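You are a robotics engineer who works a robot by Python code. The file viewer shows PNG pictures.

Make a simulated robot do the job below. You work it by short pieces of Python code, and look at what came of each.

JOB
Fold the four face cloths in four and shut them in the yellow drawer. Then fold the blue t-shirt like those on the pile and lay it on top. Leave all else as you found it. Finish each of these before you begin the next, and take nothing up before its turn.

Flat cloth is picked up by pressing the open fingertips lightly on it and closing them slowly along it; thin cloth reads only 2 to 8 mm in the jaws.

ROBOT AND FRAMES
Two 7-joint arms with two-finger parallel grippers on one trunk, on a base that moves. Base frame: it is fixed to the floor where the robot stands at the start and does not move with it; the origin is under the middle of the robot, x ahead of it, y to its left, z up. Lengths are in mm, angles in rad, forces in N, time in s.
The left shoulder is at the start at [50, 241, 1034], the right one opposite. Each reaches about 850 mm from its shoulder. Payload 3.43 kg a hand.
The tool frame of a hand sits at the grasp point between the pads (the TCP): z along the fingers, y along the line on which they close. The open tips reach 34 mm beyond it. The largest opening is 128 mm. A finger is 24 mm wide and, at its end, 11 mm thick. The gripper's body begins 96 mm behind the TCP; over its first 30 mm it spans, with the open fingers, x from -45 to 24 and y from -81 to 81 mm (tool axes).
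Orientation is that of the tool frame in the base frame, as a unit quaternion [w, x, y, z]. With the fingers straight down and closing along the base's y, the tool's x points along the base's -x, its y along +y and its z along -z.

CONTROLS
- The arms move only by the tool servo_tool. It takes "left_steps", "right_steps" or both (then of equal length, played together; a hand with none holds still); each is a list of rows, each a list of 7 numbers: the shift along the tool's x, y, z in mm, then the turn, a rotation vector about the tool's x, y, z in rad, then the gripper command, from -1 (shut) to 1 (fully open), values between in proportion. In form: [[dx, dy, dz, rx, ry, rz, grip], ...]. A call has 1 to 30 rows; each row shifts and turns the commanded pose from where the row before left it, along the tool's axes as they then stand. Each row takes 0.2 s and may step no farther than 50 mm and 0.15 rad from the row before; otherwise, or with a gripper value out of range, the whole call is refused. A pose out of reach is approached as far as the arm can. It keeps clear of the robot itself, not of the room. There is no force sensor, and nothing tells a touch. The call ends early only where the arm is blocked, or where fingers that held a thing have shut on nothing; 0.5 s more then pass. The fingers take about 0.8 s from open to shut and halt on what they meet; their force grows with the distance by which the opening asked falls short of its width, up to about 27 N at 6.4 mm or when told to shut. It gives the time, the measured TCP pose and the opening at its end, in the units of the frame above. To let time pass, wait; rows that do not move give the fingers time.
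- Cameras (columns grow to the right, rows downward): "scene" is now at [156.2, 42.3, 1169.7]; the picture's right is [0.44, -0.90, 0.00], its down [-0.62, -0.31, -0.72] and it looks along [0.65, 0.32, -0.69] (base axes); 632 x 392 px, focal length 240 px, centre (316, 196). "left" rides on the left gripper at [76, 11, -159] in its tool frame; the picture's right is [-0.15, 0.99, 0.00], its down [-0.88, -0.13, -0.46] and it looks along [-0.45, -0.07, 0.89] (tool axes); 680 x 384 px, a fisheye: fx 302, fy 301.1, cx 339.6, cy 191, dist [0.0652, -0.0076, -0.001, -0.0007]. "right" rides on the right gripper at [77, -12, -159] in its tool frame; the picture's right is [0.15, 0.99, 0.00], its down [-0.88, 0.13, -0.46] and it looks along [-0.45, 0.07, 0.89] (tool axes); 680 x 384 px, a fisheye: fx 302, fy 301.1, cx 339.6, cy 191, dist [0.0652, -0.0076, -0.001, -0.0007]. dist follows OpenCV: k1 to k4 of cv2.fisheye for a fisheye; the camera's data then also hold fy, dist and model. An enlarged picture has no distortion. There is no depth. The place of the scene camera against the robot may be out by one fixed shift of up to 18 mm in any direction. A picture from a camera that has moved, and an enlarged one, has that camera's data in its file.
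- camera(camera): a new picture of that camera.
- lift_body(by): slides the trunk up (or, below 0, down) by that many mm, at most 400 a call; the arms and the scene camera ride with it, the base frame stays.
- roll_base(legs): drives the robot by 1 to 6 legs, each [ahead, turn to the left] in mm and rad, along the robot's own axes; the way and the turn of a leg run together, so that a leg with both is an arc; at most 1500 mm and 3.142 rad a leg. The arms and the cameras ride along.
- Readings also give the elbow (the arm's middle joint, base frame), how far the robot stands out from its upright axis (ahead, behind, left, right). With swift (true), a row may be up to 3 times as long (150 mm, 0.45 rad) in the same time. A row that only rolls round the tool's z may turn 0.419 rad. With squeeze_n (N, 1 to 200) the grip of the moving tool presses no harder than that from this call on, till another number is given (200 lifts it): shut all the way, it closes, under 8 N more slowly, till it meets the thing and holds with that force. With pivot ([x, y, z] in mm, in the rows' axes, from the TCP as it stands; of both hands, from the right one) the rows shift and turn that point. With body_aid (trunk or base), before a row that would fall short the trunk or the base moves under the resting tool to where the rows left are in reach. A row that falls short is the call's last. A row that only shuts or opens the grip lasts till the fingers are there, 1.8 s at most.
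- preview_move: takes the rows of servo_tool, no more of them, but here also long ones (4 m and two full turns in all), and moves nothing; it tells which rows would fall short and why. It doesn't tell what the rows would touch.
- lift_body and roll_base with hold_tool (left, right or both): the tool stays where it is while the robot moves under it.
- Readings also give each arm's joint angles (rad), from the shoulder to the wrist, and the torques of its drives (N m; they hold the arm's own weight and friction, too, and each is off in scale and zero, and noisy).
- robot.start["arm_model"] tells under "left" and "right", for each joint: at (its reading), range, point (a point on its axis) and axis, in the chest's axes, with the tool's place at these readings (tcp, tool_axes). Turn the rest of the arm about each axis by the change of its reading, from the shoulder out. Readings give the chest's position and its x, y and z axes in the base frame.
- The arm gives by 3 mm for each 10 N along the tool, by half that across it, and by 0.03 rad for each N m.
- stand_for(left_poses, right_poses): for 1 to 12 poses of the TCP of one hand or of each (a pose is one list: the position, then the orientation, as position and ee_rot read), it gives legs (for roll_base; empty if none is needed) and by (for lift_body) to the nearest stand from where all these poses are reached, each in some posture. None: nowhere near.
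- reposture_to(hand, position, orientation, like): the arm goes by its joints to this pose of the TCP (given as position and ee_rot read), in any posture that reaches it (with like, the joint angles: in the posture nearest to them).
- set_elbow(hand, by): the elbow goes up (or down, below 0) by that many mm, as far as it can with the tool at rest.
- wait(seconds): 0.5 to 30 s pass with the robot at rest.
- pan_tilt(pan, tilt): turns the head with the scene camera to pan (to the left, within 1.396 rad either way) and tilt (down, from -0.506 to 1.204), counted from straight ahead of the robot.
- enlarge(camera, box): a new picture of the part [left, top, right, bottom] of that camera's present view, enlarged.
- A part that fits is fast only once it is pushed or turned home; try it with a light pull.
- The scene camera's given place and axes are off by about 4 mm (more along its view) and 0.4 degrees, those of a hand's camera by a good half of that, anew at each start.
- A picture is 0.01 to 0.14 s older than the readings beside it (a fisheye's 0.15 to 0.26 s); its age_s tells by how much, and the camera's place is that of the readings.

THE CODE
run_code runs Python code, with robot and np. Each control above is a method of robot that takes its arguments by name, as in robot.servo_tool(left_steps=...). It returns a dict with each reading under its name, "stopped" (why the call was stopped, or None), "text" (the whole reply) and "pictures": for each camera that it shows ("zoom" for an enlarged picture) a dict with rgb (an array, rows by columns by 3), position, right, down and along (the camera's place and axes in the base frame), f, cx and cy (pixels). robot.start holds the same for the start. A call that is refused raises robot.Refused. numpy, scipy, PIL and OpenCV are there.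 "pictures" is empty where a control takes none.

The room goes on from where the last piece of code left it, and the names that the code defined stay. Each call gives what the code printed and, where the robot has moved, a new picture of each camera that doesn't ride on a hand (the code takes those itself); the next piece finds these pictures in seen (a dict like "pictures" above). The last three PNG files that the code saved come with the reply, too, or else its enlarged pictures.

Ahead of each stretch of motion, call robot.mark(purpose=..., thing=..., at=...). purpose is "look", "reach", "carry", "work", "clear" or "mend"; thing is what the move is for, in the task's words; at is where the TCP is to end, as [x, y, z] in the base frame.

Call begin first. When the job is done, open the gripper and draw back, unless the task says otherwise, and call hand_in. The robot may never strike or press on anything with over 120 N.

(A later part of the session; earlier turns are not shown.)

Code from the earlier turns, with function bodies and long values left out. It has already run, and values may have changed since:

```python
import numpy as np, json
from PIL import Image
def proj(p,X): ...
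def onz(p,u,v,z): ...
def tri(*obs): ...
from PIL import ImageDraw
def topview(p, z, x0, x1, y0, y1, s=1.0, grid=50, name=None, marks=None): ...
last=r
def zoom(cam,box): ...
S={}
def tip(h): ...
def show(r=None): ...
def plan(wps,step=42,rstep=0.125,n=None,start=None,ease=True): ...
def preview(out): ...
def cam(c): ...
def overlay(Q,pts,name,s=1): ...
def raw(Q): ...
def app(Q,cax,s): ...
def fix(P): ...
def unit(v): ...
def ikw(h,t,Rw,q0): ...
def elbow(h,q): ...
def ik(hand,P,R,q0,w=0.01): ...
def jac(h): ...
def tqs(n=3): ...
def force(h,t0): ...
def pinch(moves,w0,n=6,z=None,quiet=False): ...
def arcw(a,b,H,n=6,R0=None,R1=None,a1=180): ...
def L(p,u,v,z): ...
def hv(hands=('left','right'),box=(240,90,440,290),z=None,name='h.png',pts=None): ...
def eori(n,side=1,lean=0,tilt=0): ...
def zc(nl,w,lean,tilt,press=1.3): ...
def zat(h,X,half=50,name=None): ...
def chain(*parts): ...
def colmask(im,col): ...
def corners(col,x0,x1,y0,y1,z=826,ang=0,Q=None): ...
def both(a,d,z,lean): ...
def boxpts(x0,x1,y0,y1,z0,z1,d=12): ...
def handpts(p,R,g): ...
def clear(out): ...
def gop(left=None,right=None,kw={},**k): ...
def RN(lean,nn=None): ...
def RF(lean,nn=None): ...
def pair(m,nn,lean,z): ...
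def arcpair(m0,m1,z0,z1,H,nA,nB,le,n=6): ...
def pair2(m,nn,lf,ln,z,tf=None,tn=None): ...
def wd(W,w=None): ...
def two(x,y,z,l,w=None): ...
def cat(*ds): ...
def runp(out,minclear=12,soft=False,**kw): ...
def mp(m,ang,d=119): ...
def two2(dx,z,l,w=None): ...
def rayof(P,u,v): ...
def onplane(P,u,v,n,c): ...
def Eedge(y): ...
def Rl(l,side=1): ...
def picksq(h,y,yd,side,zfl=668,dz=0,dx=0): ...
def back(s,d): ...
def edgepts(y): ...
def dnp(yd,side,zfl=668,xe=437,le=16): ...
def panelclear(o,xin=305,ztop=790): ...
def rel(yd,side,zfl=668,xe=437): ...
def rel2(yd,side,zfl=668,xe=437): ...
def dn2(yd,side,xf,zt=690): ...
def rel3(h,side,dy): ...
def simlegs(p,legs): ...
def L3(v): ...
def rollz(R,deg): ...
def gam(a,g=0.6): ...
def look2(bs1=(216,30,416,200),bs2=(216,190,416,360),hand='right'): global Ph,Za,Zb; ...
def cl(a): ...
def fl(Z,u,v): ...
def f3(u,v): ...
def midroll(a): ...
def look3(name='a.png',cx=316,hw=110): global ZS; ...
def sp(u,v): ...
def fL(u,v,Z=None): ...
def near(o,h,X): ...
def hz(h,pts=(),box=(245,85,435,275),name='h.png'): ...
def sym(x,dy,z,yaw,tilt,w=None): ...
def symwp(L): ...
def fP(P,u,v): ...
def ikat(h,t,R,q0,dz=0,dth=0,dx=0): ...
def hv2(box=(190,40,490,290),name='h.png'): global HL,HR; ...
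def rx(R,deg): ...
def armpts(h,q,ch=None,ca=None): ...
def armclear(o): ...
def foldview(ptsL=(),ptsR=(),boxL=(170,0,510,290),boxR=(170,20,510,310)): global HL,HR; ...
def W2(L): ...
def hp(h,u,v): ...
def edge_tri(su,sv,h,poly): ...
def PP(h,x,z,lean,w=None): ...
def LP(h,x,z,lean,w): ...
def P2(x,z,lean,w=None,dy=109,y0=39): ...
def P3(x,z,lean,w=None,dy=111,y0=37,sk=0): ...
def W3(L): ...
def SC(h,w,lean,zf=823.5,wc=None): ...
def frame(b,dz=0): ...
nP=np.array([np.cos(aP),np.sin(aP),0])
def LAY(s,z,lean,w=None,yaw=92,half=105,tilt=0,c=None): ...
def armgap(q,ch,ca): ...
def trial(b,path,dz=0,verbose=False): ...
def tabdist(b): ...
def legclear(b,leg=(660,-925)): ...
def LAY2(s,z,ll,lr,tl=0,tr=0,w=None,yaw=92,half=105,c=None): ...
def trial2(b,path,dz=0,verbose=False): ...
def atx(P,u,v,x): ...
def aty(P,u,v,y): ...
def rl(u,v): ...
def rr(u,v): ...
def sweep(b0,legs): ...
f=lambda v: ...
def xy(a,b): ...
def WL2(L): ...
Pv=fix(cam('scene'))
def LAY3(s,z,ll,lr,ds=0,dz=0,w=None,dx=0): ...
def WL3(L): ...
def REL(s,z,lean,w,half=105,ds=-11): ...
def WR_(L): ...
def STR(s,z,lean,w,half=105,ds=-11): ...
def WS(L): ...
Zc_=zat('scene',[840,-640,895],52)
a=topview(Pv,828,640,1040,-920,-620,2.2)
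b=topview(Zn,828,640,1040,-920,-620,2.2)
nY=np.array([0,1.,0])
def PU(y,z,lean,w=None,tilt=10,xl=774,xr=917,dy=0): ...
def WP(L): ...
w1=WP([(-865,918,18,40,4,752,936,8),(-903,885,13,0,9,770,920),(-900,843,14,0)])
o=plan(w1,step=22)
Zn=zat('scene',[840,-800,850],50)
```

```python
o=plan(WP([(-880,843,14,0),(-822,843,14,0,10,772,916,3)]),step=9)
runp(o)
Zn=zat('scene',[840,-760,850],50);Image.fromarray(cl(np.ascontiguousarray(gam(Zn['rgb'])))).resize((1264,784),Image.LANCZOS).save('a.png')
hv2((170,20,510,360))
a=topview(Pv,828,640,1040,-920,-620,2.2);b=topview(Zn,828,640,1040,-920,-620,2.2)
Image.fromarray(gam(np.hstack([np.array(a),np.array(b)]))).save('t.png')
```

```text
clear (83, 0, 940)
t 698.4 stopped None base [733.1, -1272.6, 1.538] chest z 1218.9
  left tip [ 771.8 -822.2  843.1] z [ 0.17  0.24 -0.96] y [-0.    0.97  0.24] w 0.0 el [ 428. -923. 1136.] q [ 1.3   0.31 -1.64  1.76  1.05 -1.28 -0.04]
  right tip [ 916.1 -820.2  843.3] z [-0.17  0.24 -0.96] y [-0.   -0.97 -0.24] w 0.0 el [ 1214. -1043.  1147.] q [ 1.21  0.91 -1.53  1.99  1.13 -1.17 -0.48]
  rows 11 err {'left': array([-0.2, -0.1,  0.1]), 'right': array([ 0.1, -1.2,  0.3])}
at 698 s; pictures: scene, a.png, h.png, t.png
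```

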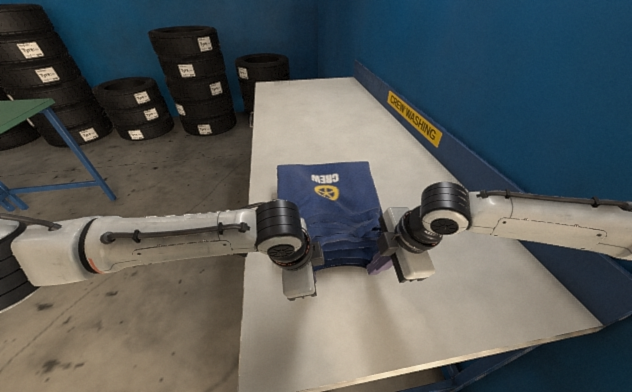

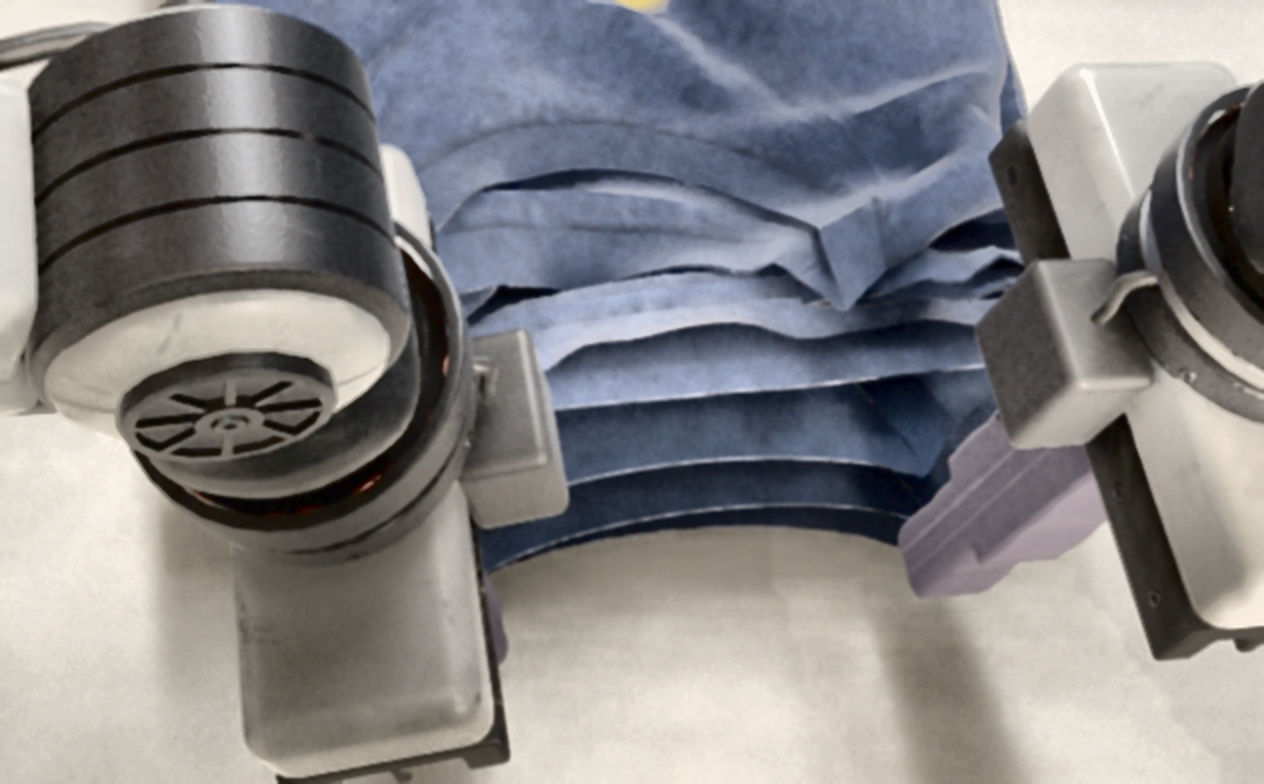

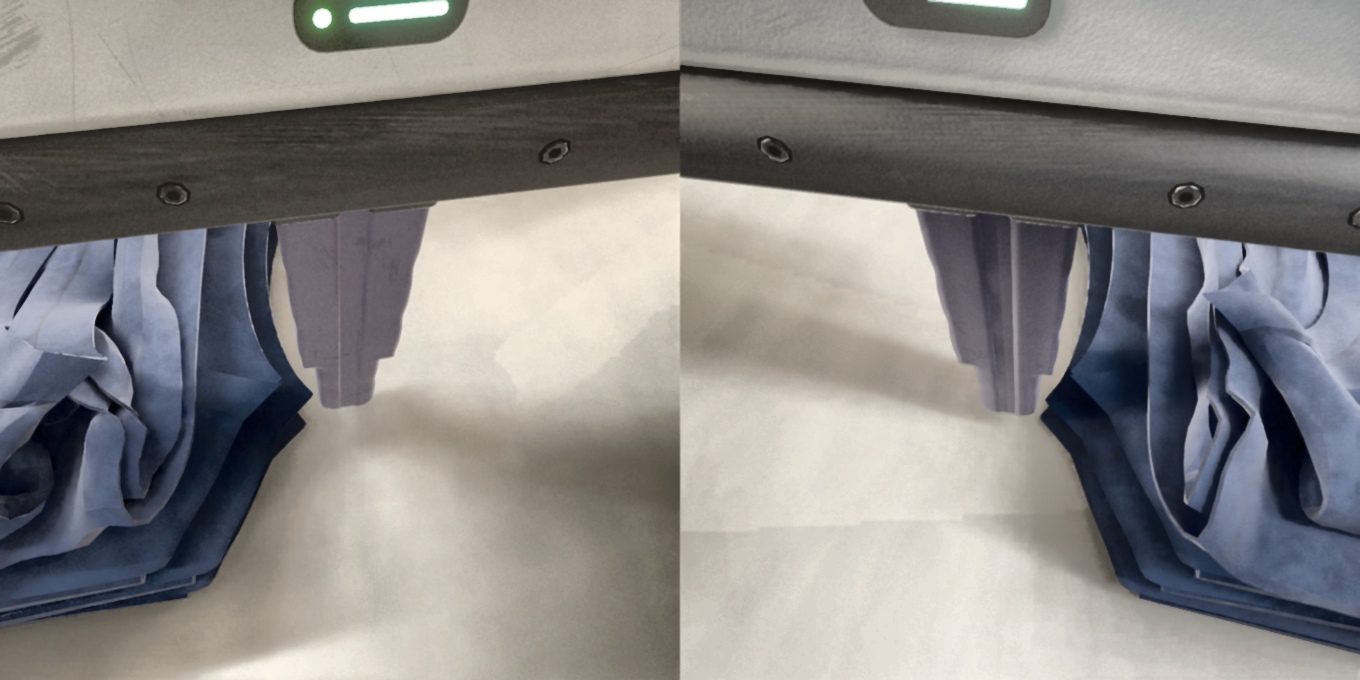

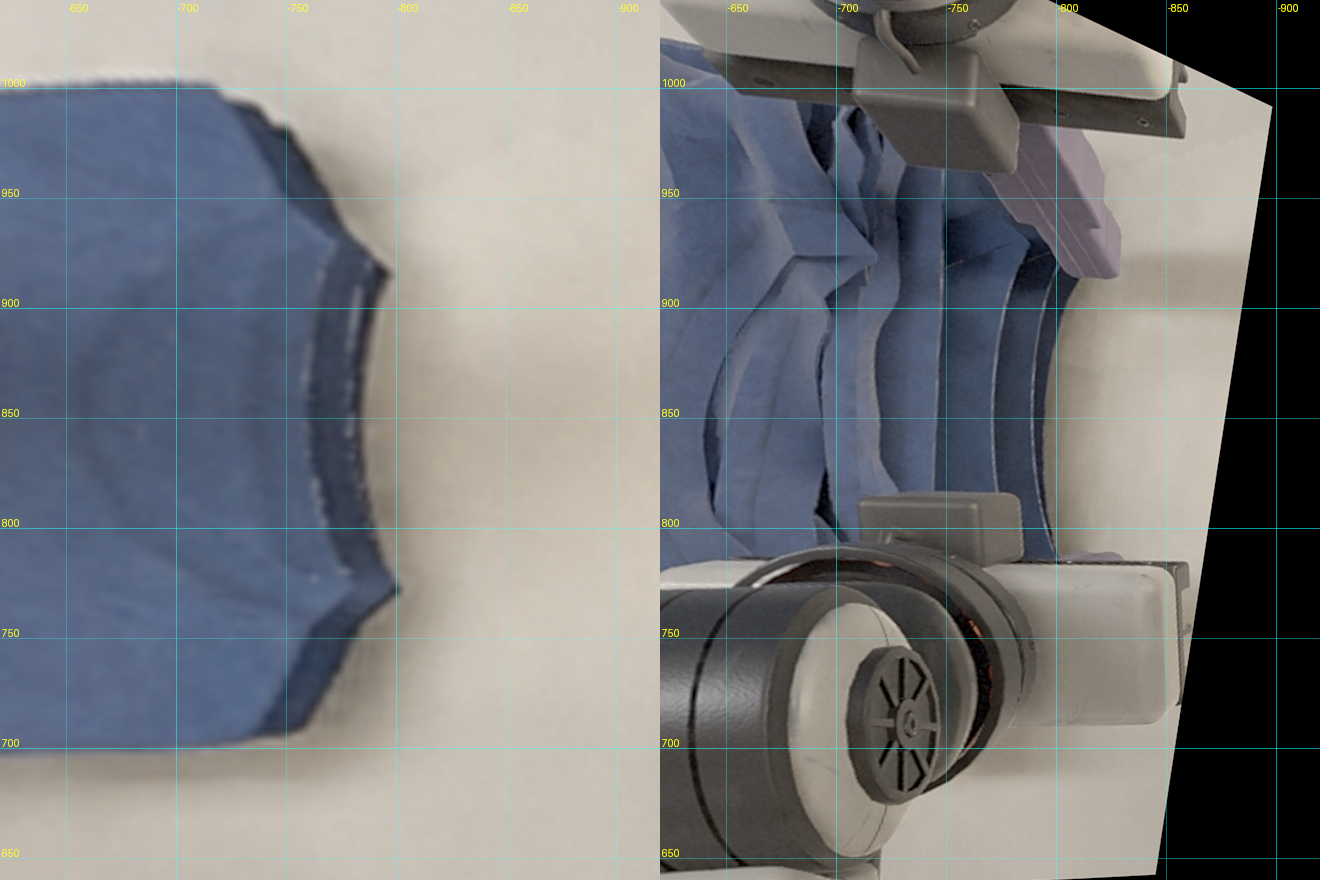

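```python
o1=plan(WP([(-812,843,14,0,10,771,915,6)]),n=3)
runp(o1,quiet=True)
robot.mark(purpose='clear',thing='blue t-shirt',at=[640,-790,1030])
wl=[(tip('left')+[-4,-20,12],None,None),(np.array([720,-835,930.]),eori(nY,1,18,10),50),(np.array([630,-780,1000.]),eori(nY,1,25,12),110)]
wr=[(tip('right')+[3,-20,12],None,None),(np.array([945,-825,930.]),eori(nY,-1,18,10),50),(np.array([1010,-730,1000.]),eori(nY,-1,25,8),110)]
o=plan({'left':wl,'right':wr},step=30)
q=S['right']['q'];ex=[]
for p,R,g in o['right']:
    q,e,er=ikw('right',p+34*R[:,2],R,q);ex.append(round(armpts('right',q)[2][3][0]))
print('right elbow x',ex)
assert max(ex)<1265
runp(o)
Zn=zat('scene',[840,-620,880],62);Image.fromarray(cl(np.ascontiguousarray(gam(Zn['rgb'])))).resize((1264,784),Image.LANCZOS).save('a.png')
hv2((100,0,580,384))
a=topview(Pv,828,640,1040,-920,-620,2.2);b=topview(Zn,828,640,1040,-920,-620,2.2)
Image.fromarray(gam(np.hstack([np.array(a),np.array(b)]))).save('t.png')
```

```text
clear (86, 0, 943)
right elbow x [1218, 1223, 1230, 1238, 1245, 1249, 1250, 1248, 1246, 1242]
clear (92, 0, 952)
t 701.8 stopped None base [733.1, -1272.6, 1.538] chest z 1218.2
  left tip [ 630.8 -779.1 1000.7] z [ 0.2   0.41 -0.89] y [0.01 0.91 0.42] w 109.9 el [ 291. -981. 1212.] q [ 1.53  0.81 -1.45  2.11  1.23 -1.35 -0.27]
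  right tip [1010.  -729.8 1000.2] z [-0.14  0.42 -0.9 ] y [-0.   -0.9  -0.43] w 110.1 el [ 1243. -1070.  1206.] q [ 1.47  1.06 -1.37  1.88  1.35 -1.28 -0.8 ]
  rows 10 err {'left': array([1. , 1. , 0.8]), 'right': array([0.1, 0. , 0.1])}
at 702 s; pictures: scene, a.png, h.png, t.png
```

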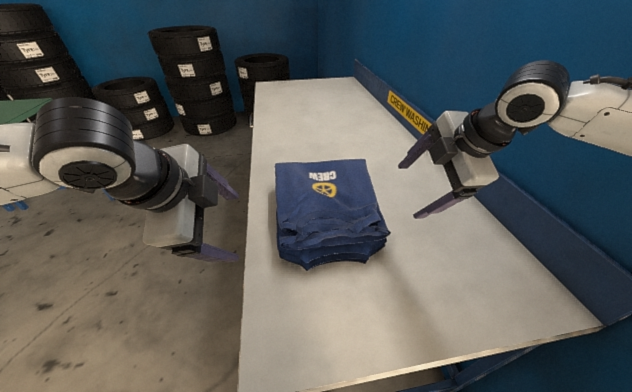

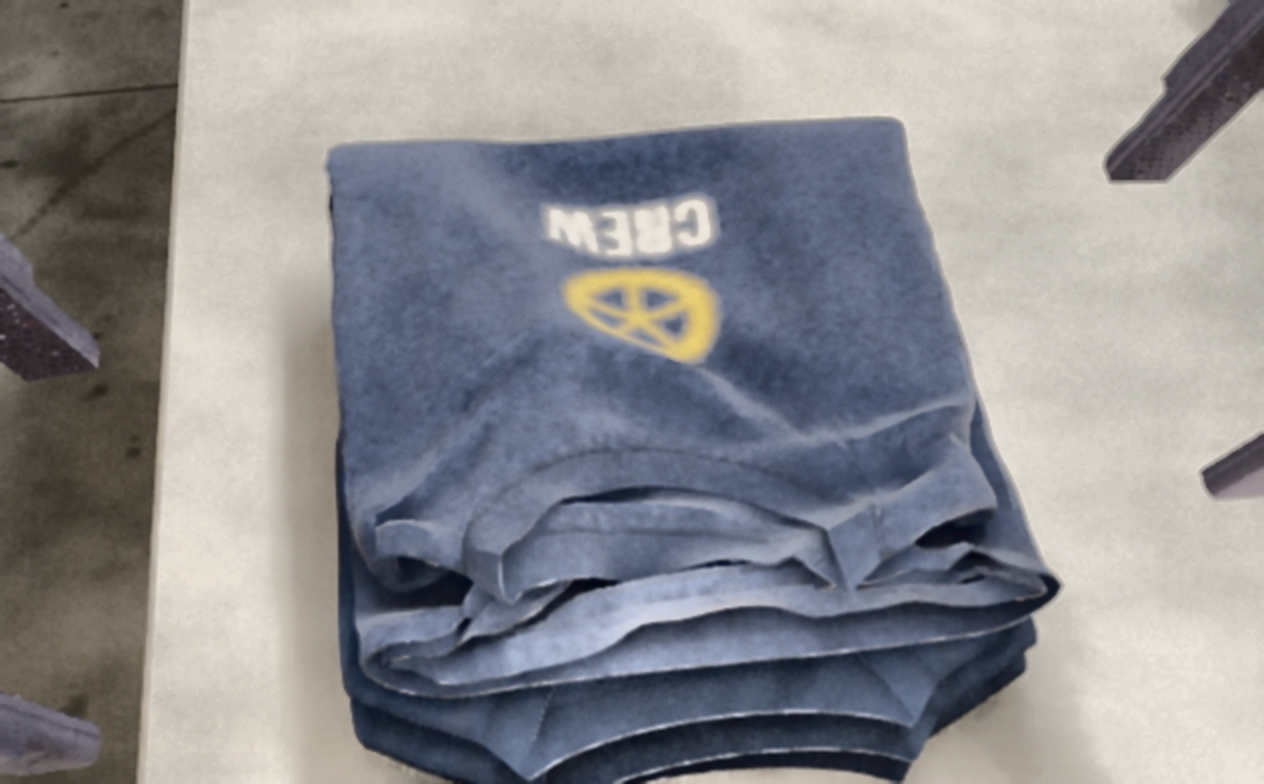

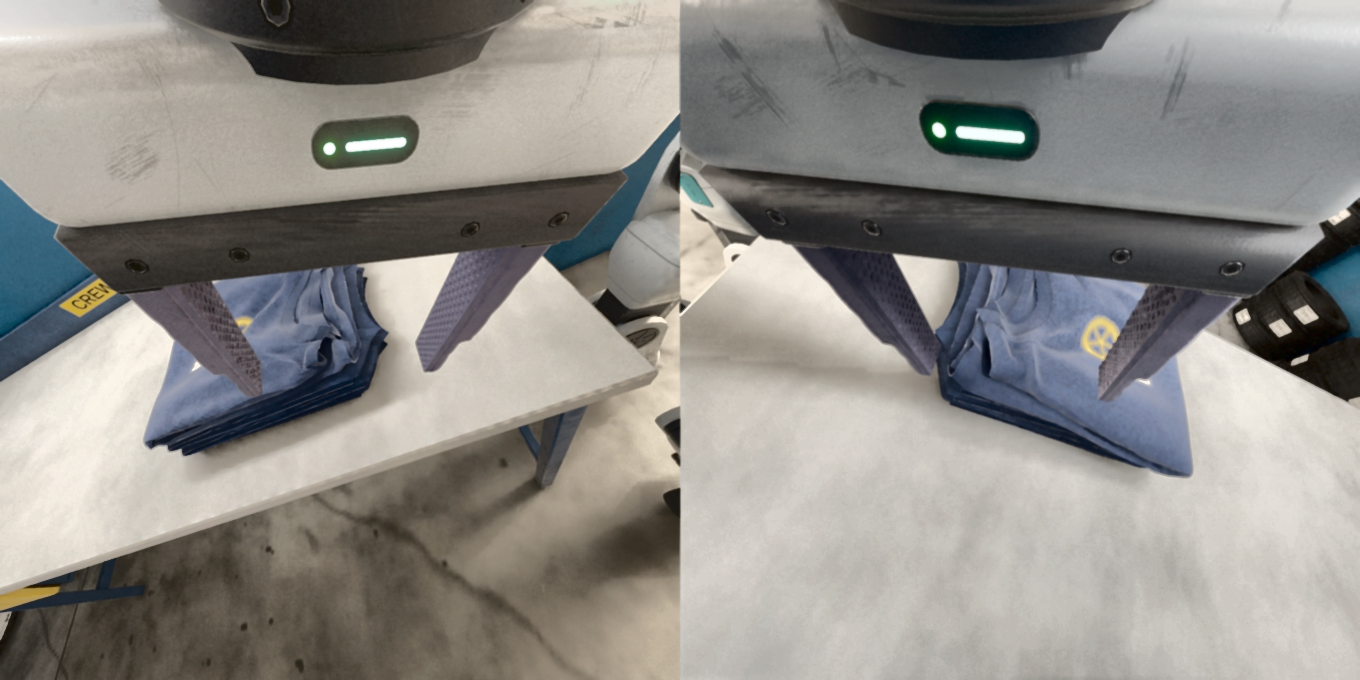

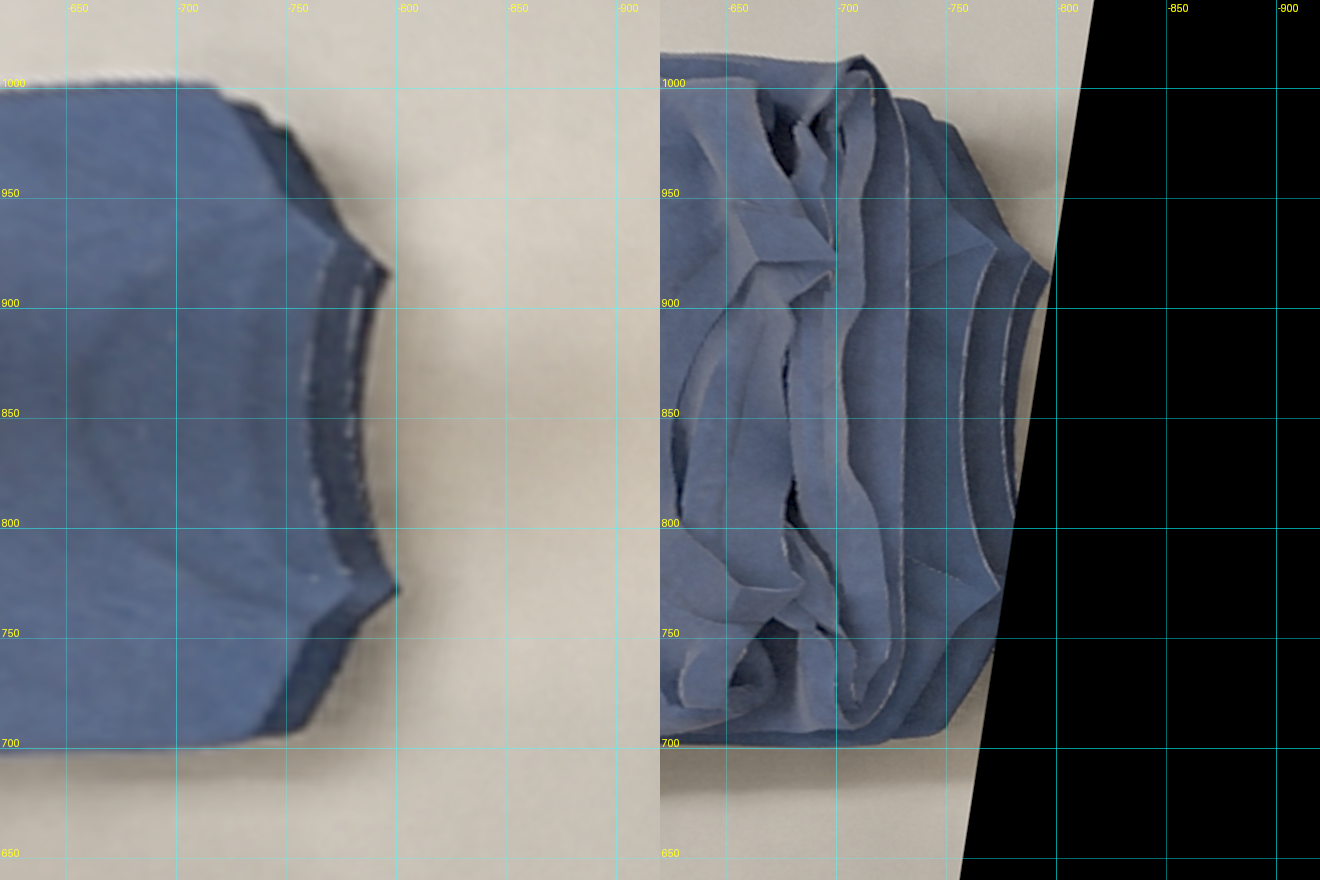

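```python
Za_=zat('scene',[840,-730,895],42);Image.fromarray(cl(np.ascontiguousarray(gam(Za_['rgb'])))).resize((1264,784),Image.LANCZOS).save('a.png')
ims=[]
for h,X in(('left',[760,-725,895]),('right',[930,-715,895])):
    Z=zat(h,X,48);ims.append(cl(np.ascontiguousarray(gam(Z['rgb'][::-1,::-1]))))
    if h=='left':HL=Z
    else:HR=Z
Image.fromarray(np.hstack(ims)).save('h.png')
topview(Zn,900,640,1040,-850,-370,2.4,name='t.png')
im=np.array(Image.open('t.png').convert('RGB')); Image.fromarray(cl(np.ascontiguousarray(gam(im)))).save('t.png')
```

```text
at 702 s; pictures: a.png, h.png, t.png
```

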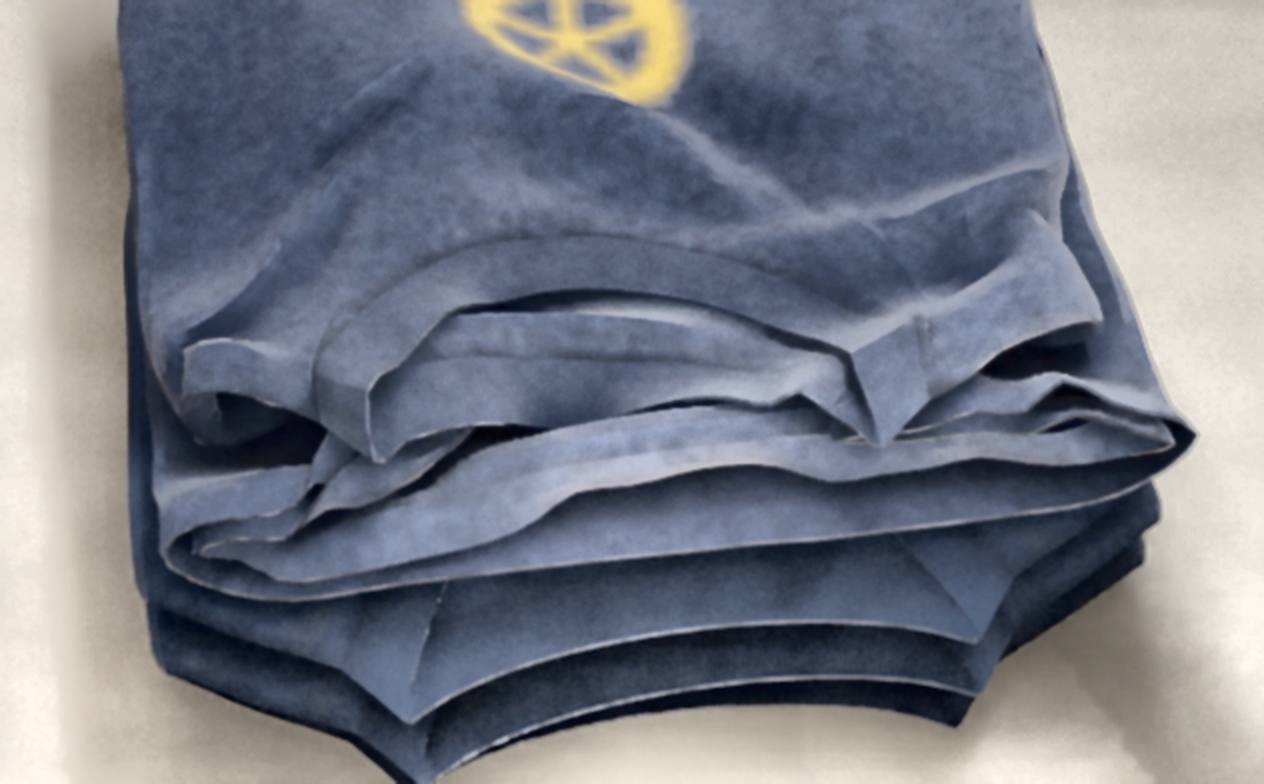

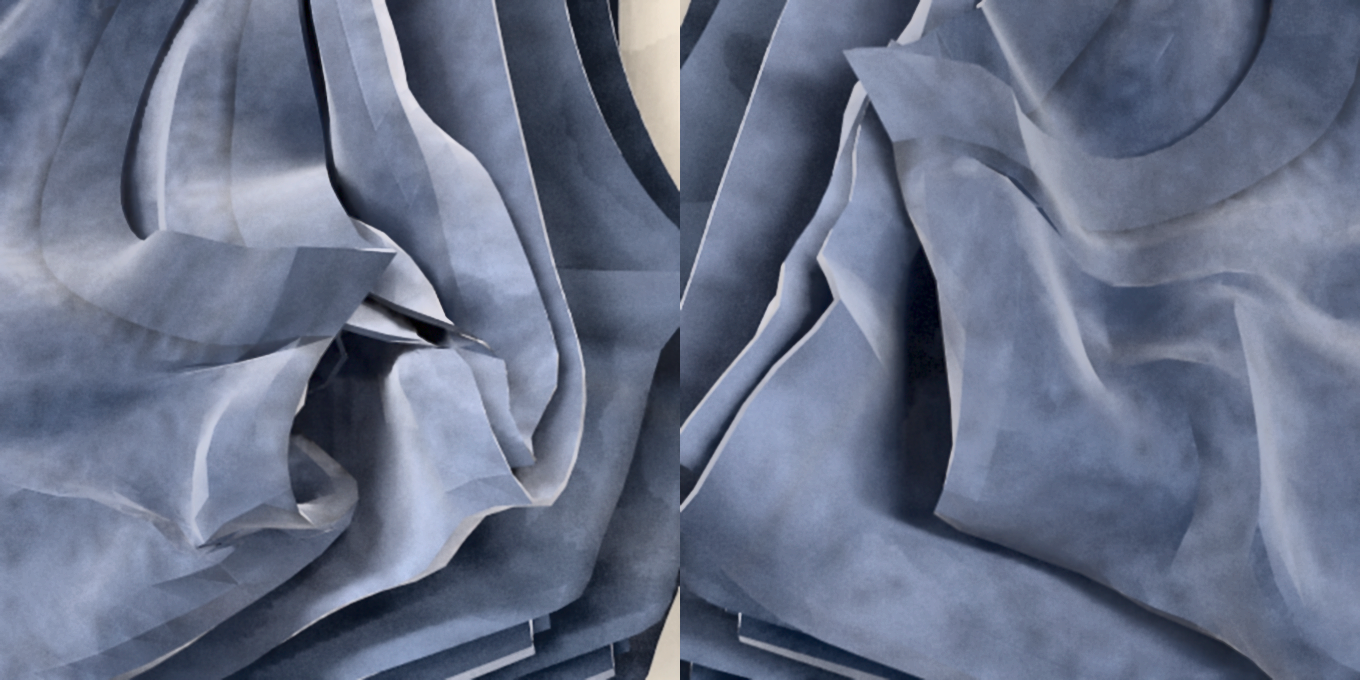

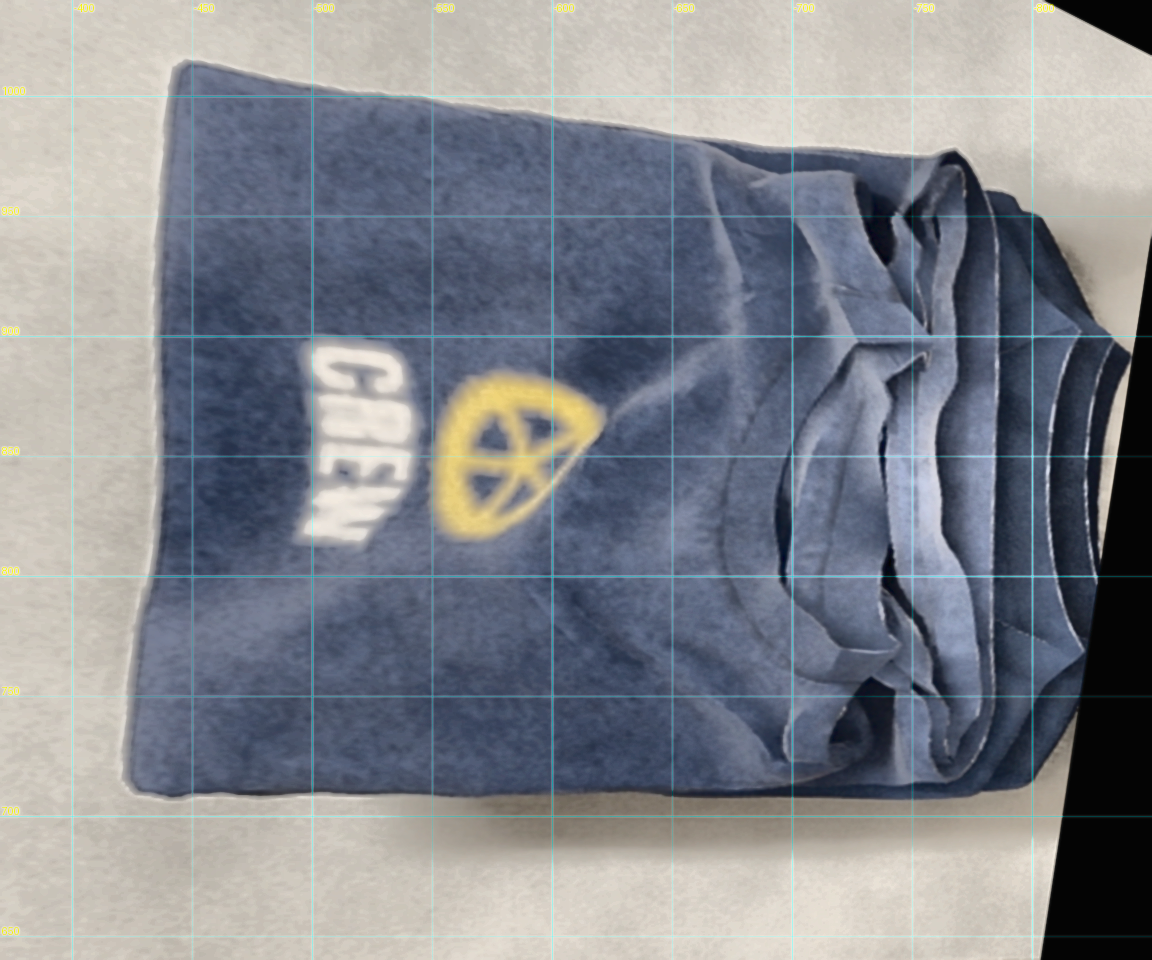

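```python
sc=Za_['rgb'].shape[1]/1264
T=lambda s,h,u,v: tri((Za_,s[0]*sc,s[1]*sc),hp(h,u,v))
print('L neck pt',T((378,460),'left',395,251),'L collar peak',T((370,390),'left',300,249))
print('L shoulder top',T((185,350),'left',198,545),T((215,340),'left',205,450),'L shoulder seam',T((185,392),'left',300,510))
print('L hem corner',T((162,555),'left',545,503))
print('R neck pt',T((880,445),'right',845,50),'R shoulder corner',T((1100,320),'right',935,513),'R hem flap',T((1058,375),'right',820,258))
print('pile top corner L',T((135,580),'left',580,595))
hv2((100,0,580,384),name='x.png')
s2=Zn['rgb'].shape[1]/1264
print('crease corners',tri((Zn,329*s2,152*s2),hp('left',145,440)),tri((Zn,902*s2,122*s2),hp('right',1191,472)))
print('logo',tri((Zn,637*s2,315*s2),hp('right',1100,338)))
```

```text
L neck pt (array([ 770.6, -740.3,  896.3]), [1.2, 1.2]) L collar peak (array([ 770.4, -726.4,  907.4]), [1.0, 1.0])
L shoulder top (array([ 723.7, -695.9,  898.5]), [1.8, 1.8]) (array([ 732.2, -705.8,  911.2]), [1.5, 1.5]) L shoulder seam (array([ 722.5, -714.8,  899.9]), [0.3, 0.3])
L hem corner (array([ 713.9, -754. ,  885.3]), [0.7, 0.7])
R neck pt (array([ 895.9, -758.2,  901.4]), [2.0, 2.0]) R shoulder corner (array([ 967.9, -723.9,  898.3]), [0.9, 0.9]) R hem flap (array([ 943.1, -753.8,  913.7]), [1.0, 1.0])
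pile top corner L (array([ 705.2, -750.6,  870.3]), [0.6, 0.6])
crease corners (array([ 710.7, -439.9,  907.8]), [0.7, 0.7]) (array([1008.1, -463.9,  914.2]), [3.0, 3.0])
logo (array([ 848.7, -573.6,  891.3]), [1.6, 1.6])
at 702 s; pictures: x.png
```

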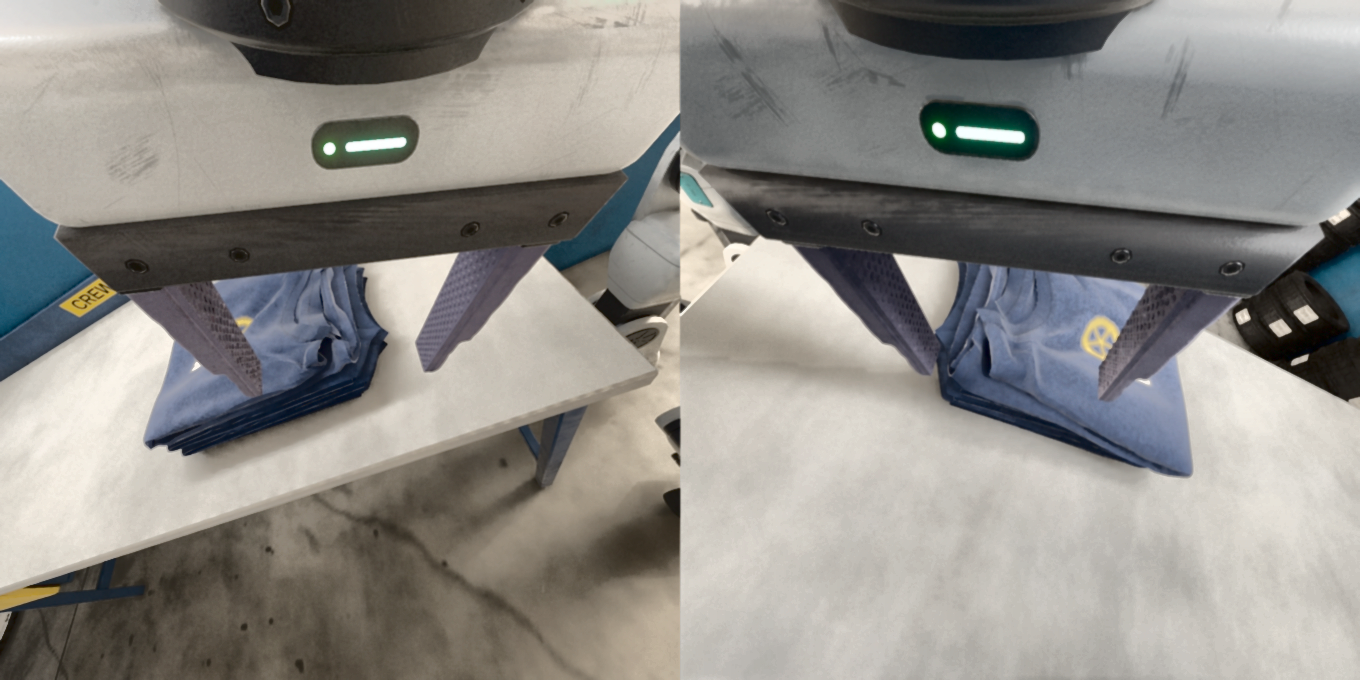

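```python
Zd=zat('left',[575,330,730],35)
im=Image.fromarray(cl(np.ascontiguousarray(gam(Zd['rgb']))));d=ImageDraw.Draw(im)
for u,v in proj(Zd,[[552,275,727],[552,470,727],[593,133,785]]): d.ellipse([u-4,v-4,u+4,v+4],outline=(255,0,0))
im.rotate(90).save('h.png')
Ze=zat('scene',[585,370,780],22)
im=Image.fromarray(gam(Ze['rgb']));d=ImageDraw.Draw(im)
for u,v in proj(Ze,[[552,275,727],[552,470,727]]): d.ellipse([u-4,v-4,u+4,v+4],outline=(255,0,0))
im.save('b.png')
Zf_=fix(zoom('scene',[190,60,500,290]));Image.fromarray(gam(Zf_['rgb'])).resize((1264,784),Image.LANCZOS).save('a.png')
show()
```

```text
t 701.8 stopped None base [733.1, -1272.6, 1.538] chest z 1218.2
  left tip [ 630.8 -779.1 1000.7] z [ 0.2   0.41 -0.89] y [0.01 0.91 0.42] w 109.9 el [ 291. -981. 1212.] q [ 1.53  0.81 -1.45  2.11  1.23 -1.35 -0.27]
  right tip [1010.  -729.8 1000.2] z [-0.14  0.42 -0.9 ] y [-0.   -0.9  -0.43] w 110.1 el [ 1243. -1070.  1206.] q [ 1.47  1.06 -1.37  1.88  1.35 -1.28 -0.8 ]
at 702 s; pictures: h.png, b.png, a.png
```

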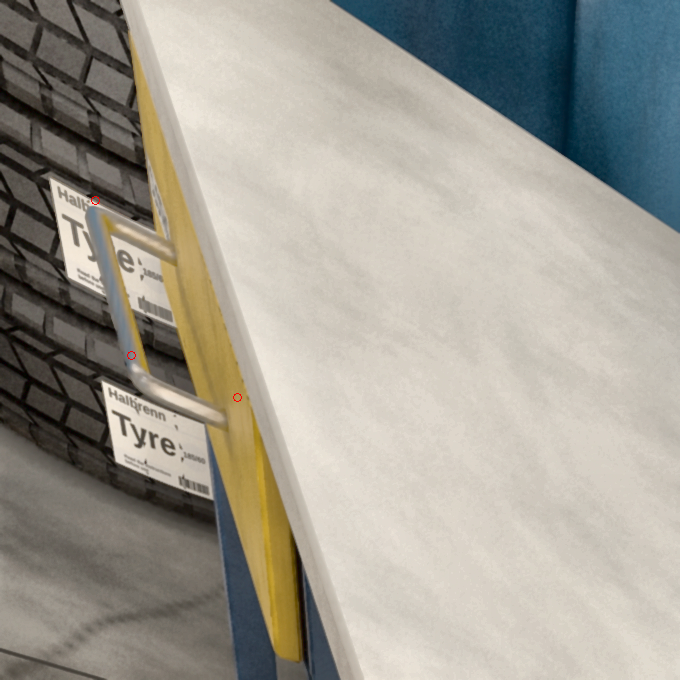

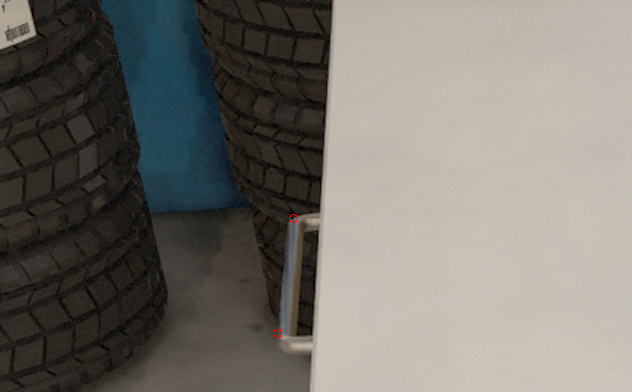

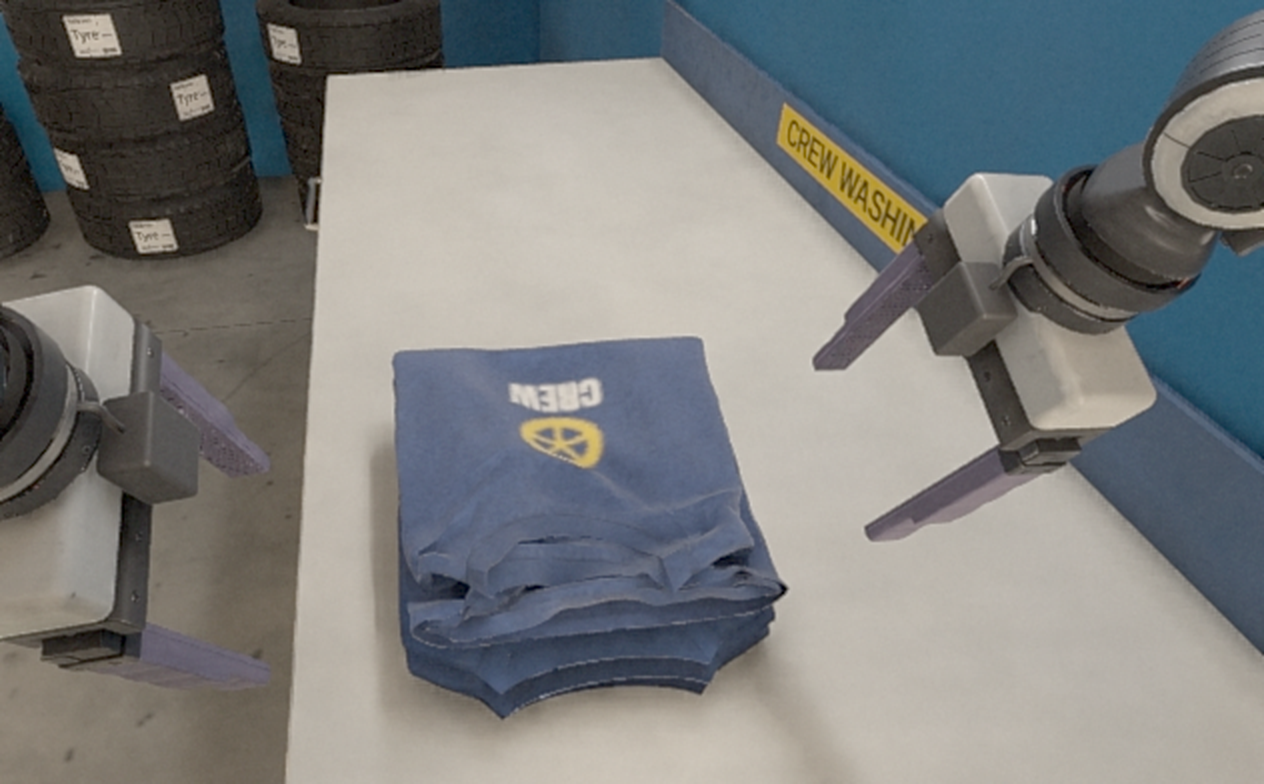

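Request:
hand_in()

```text
Handed in.
```

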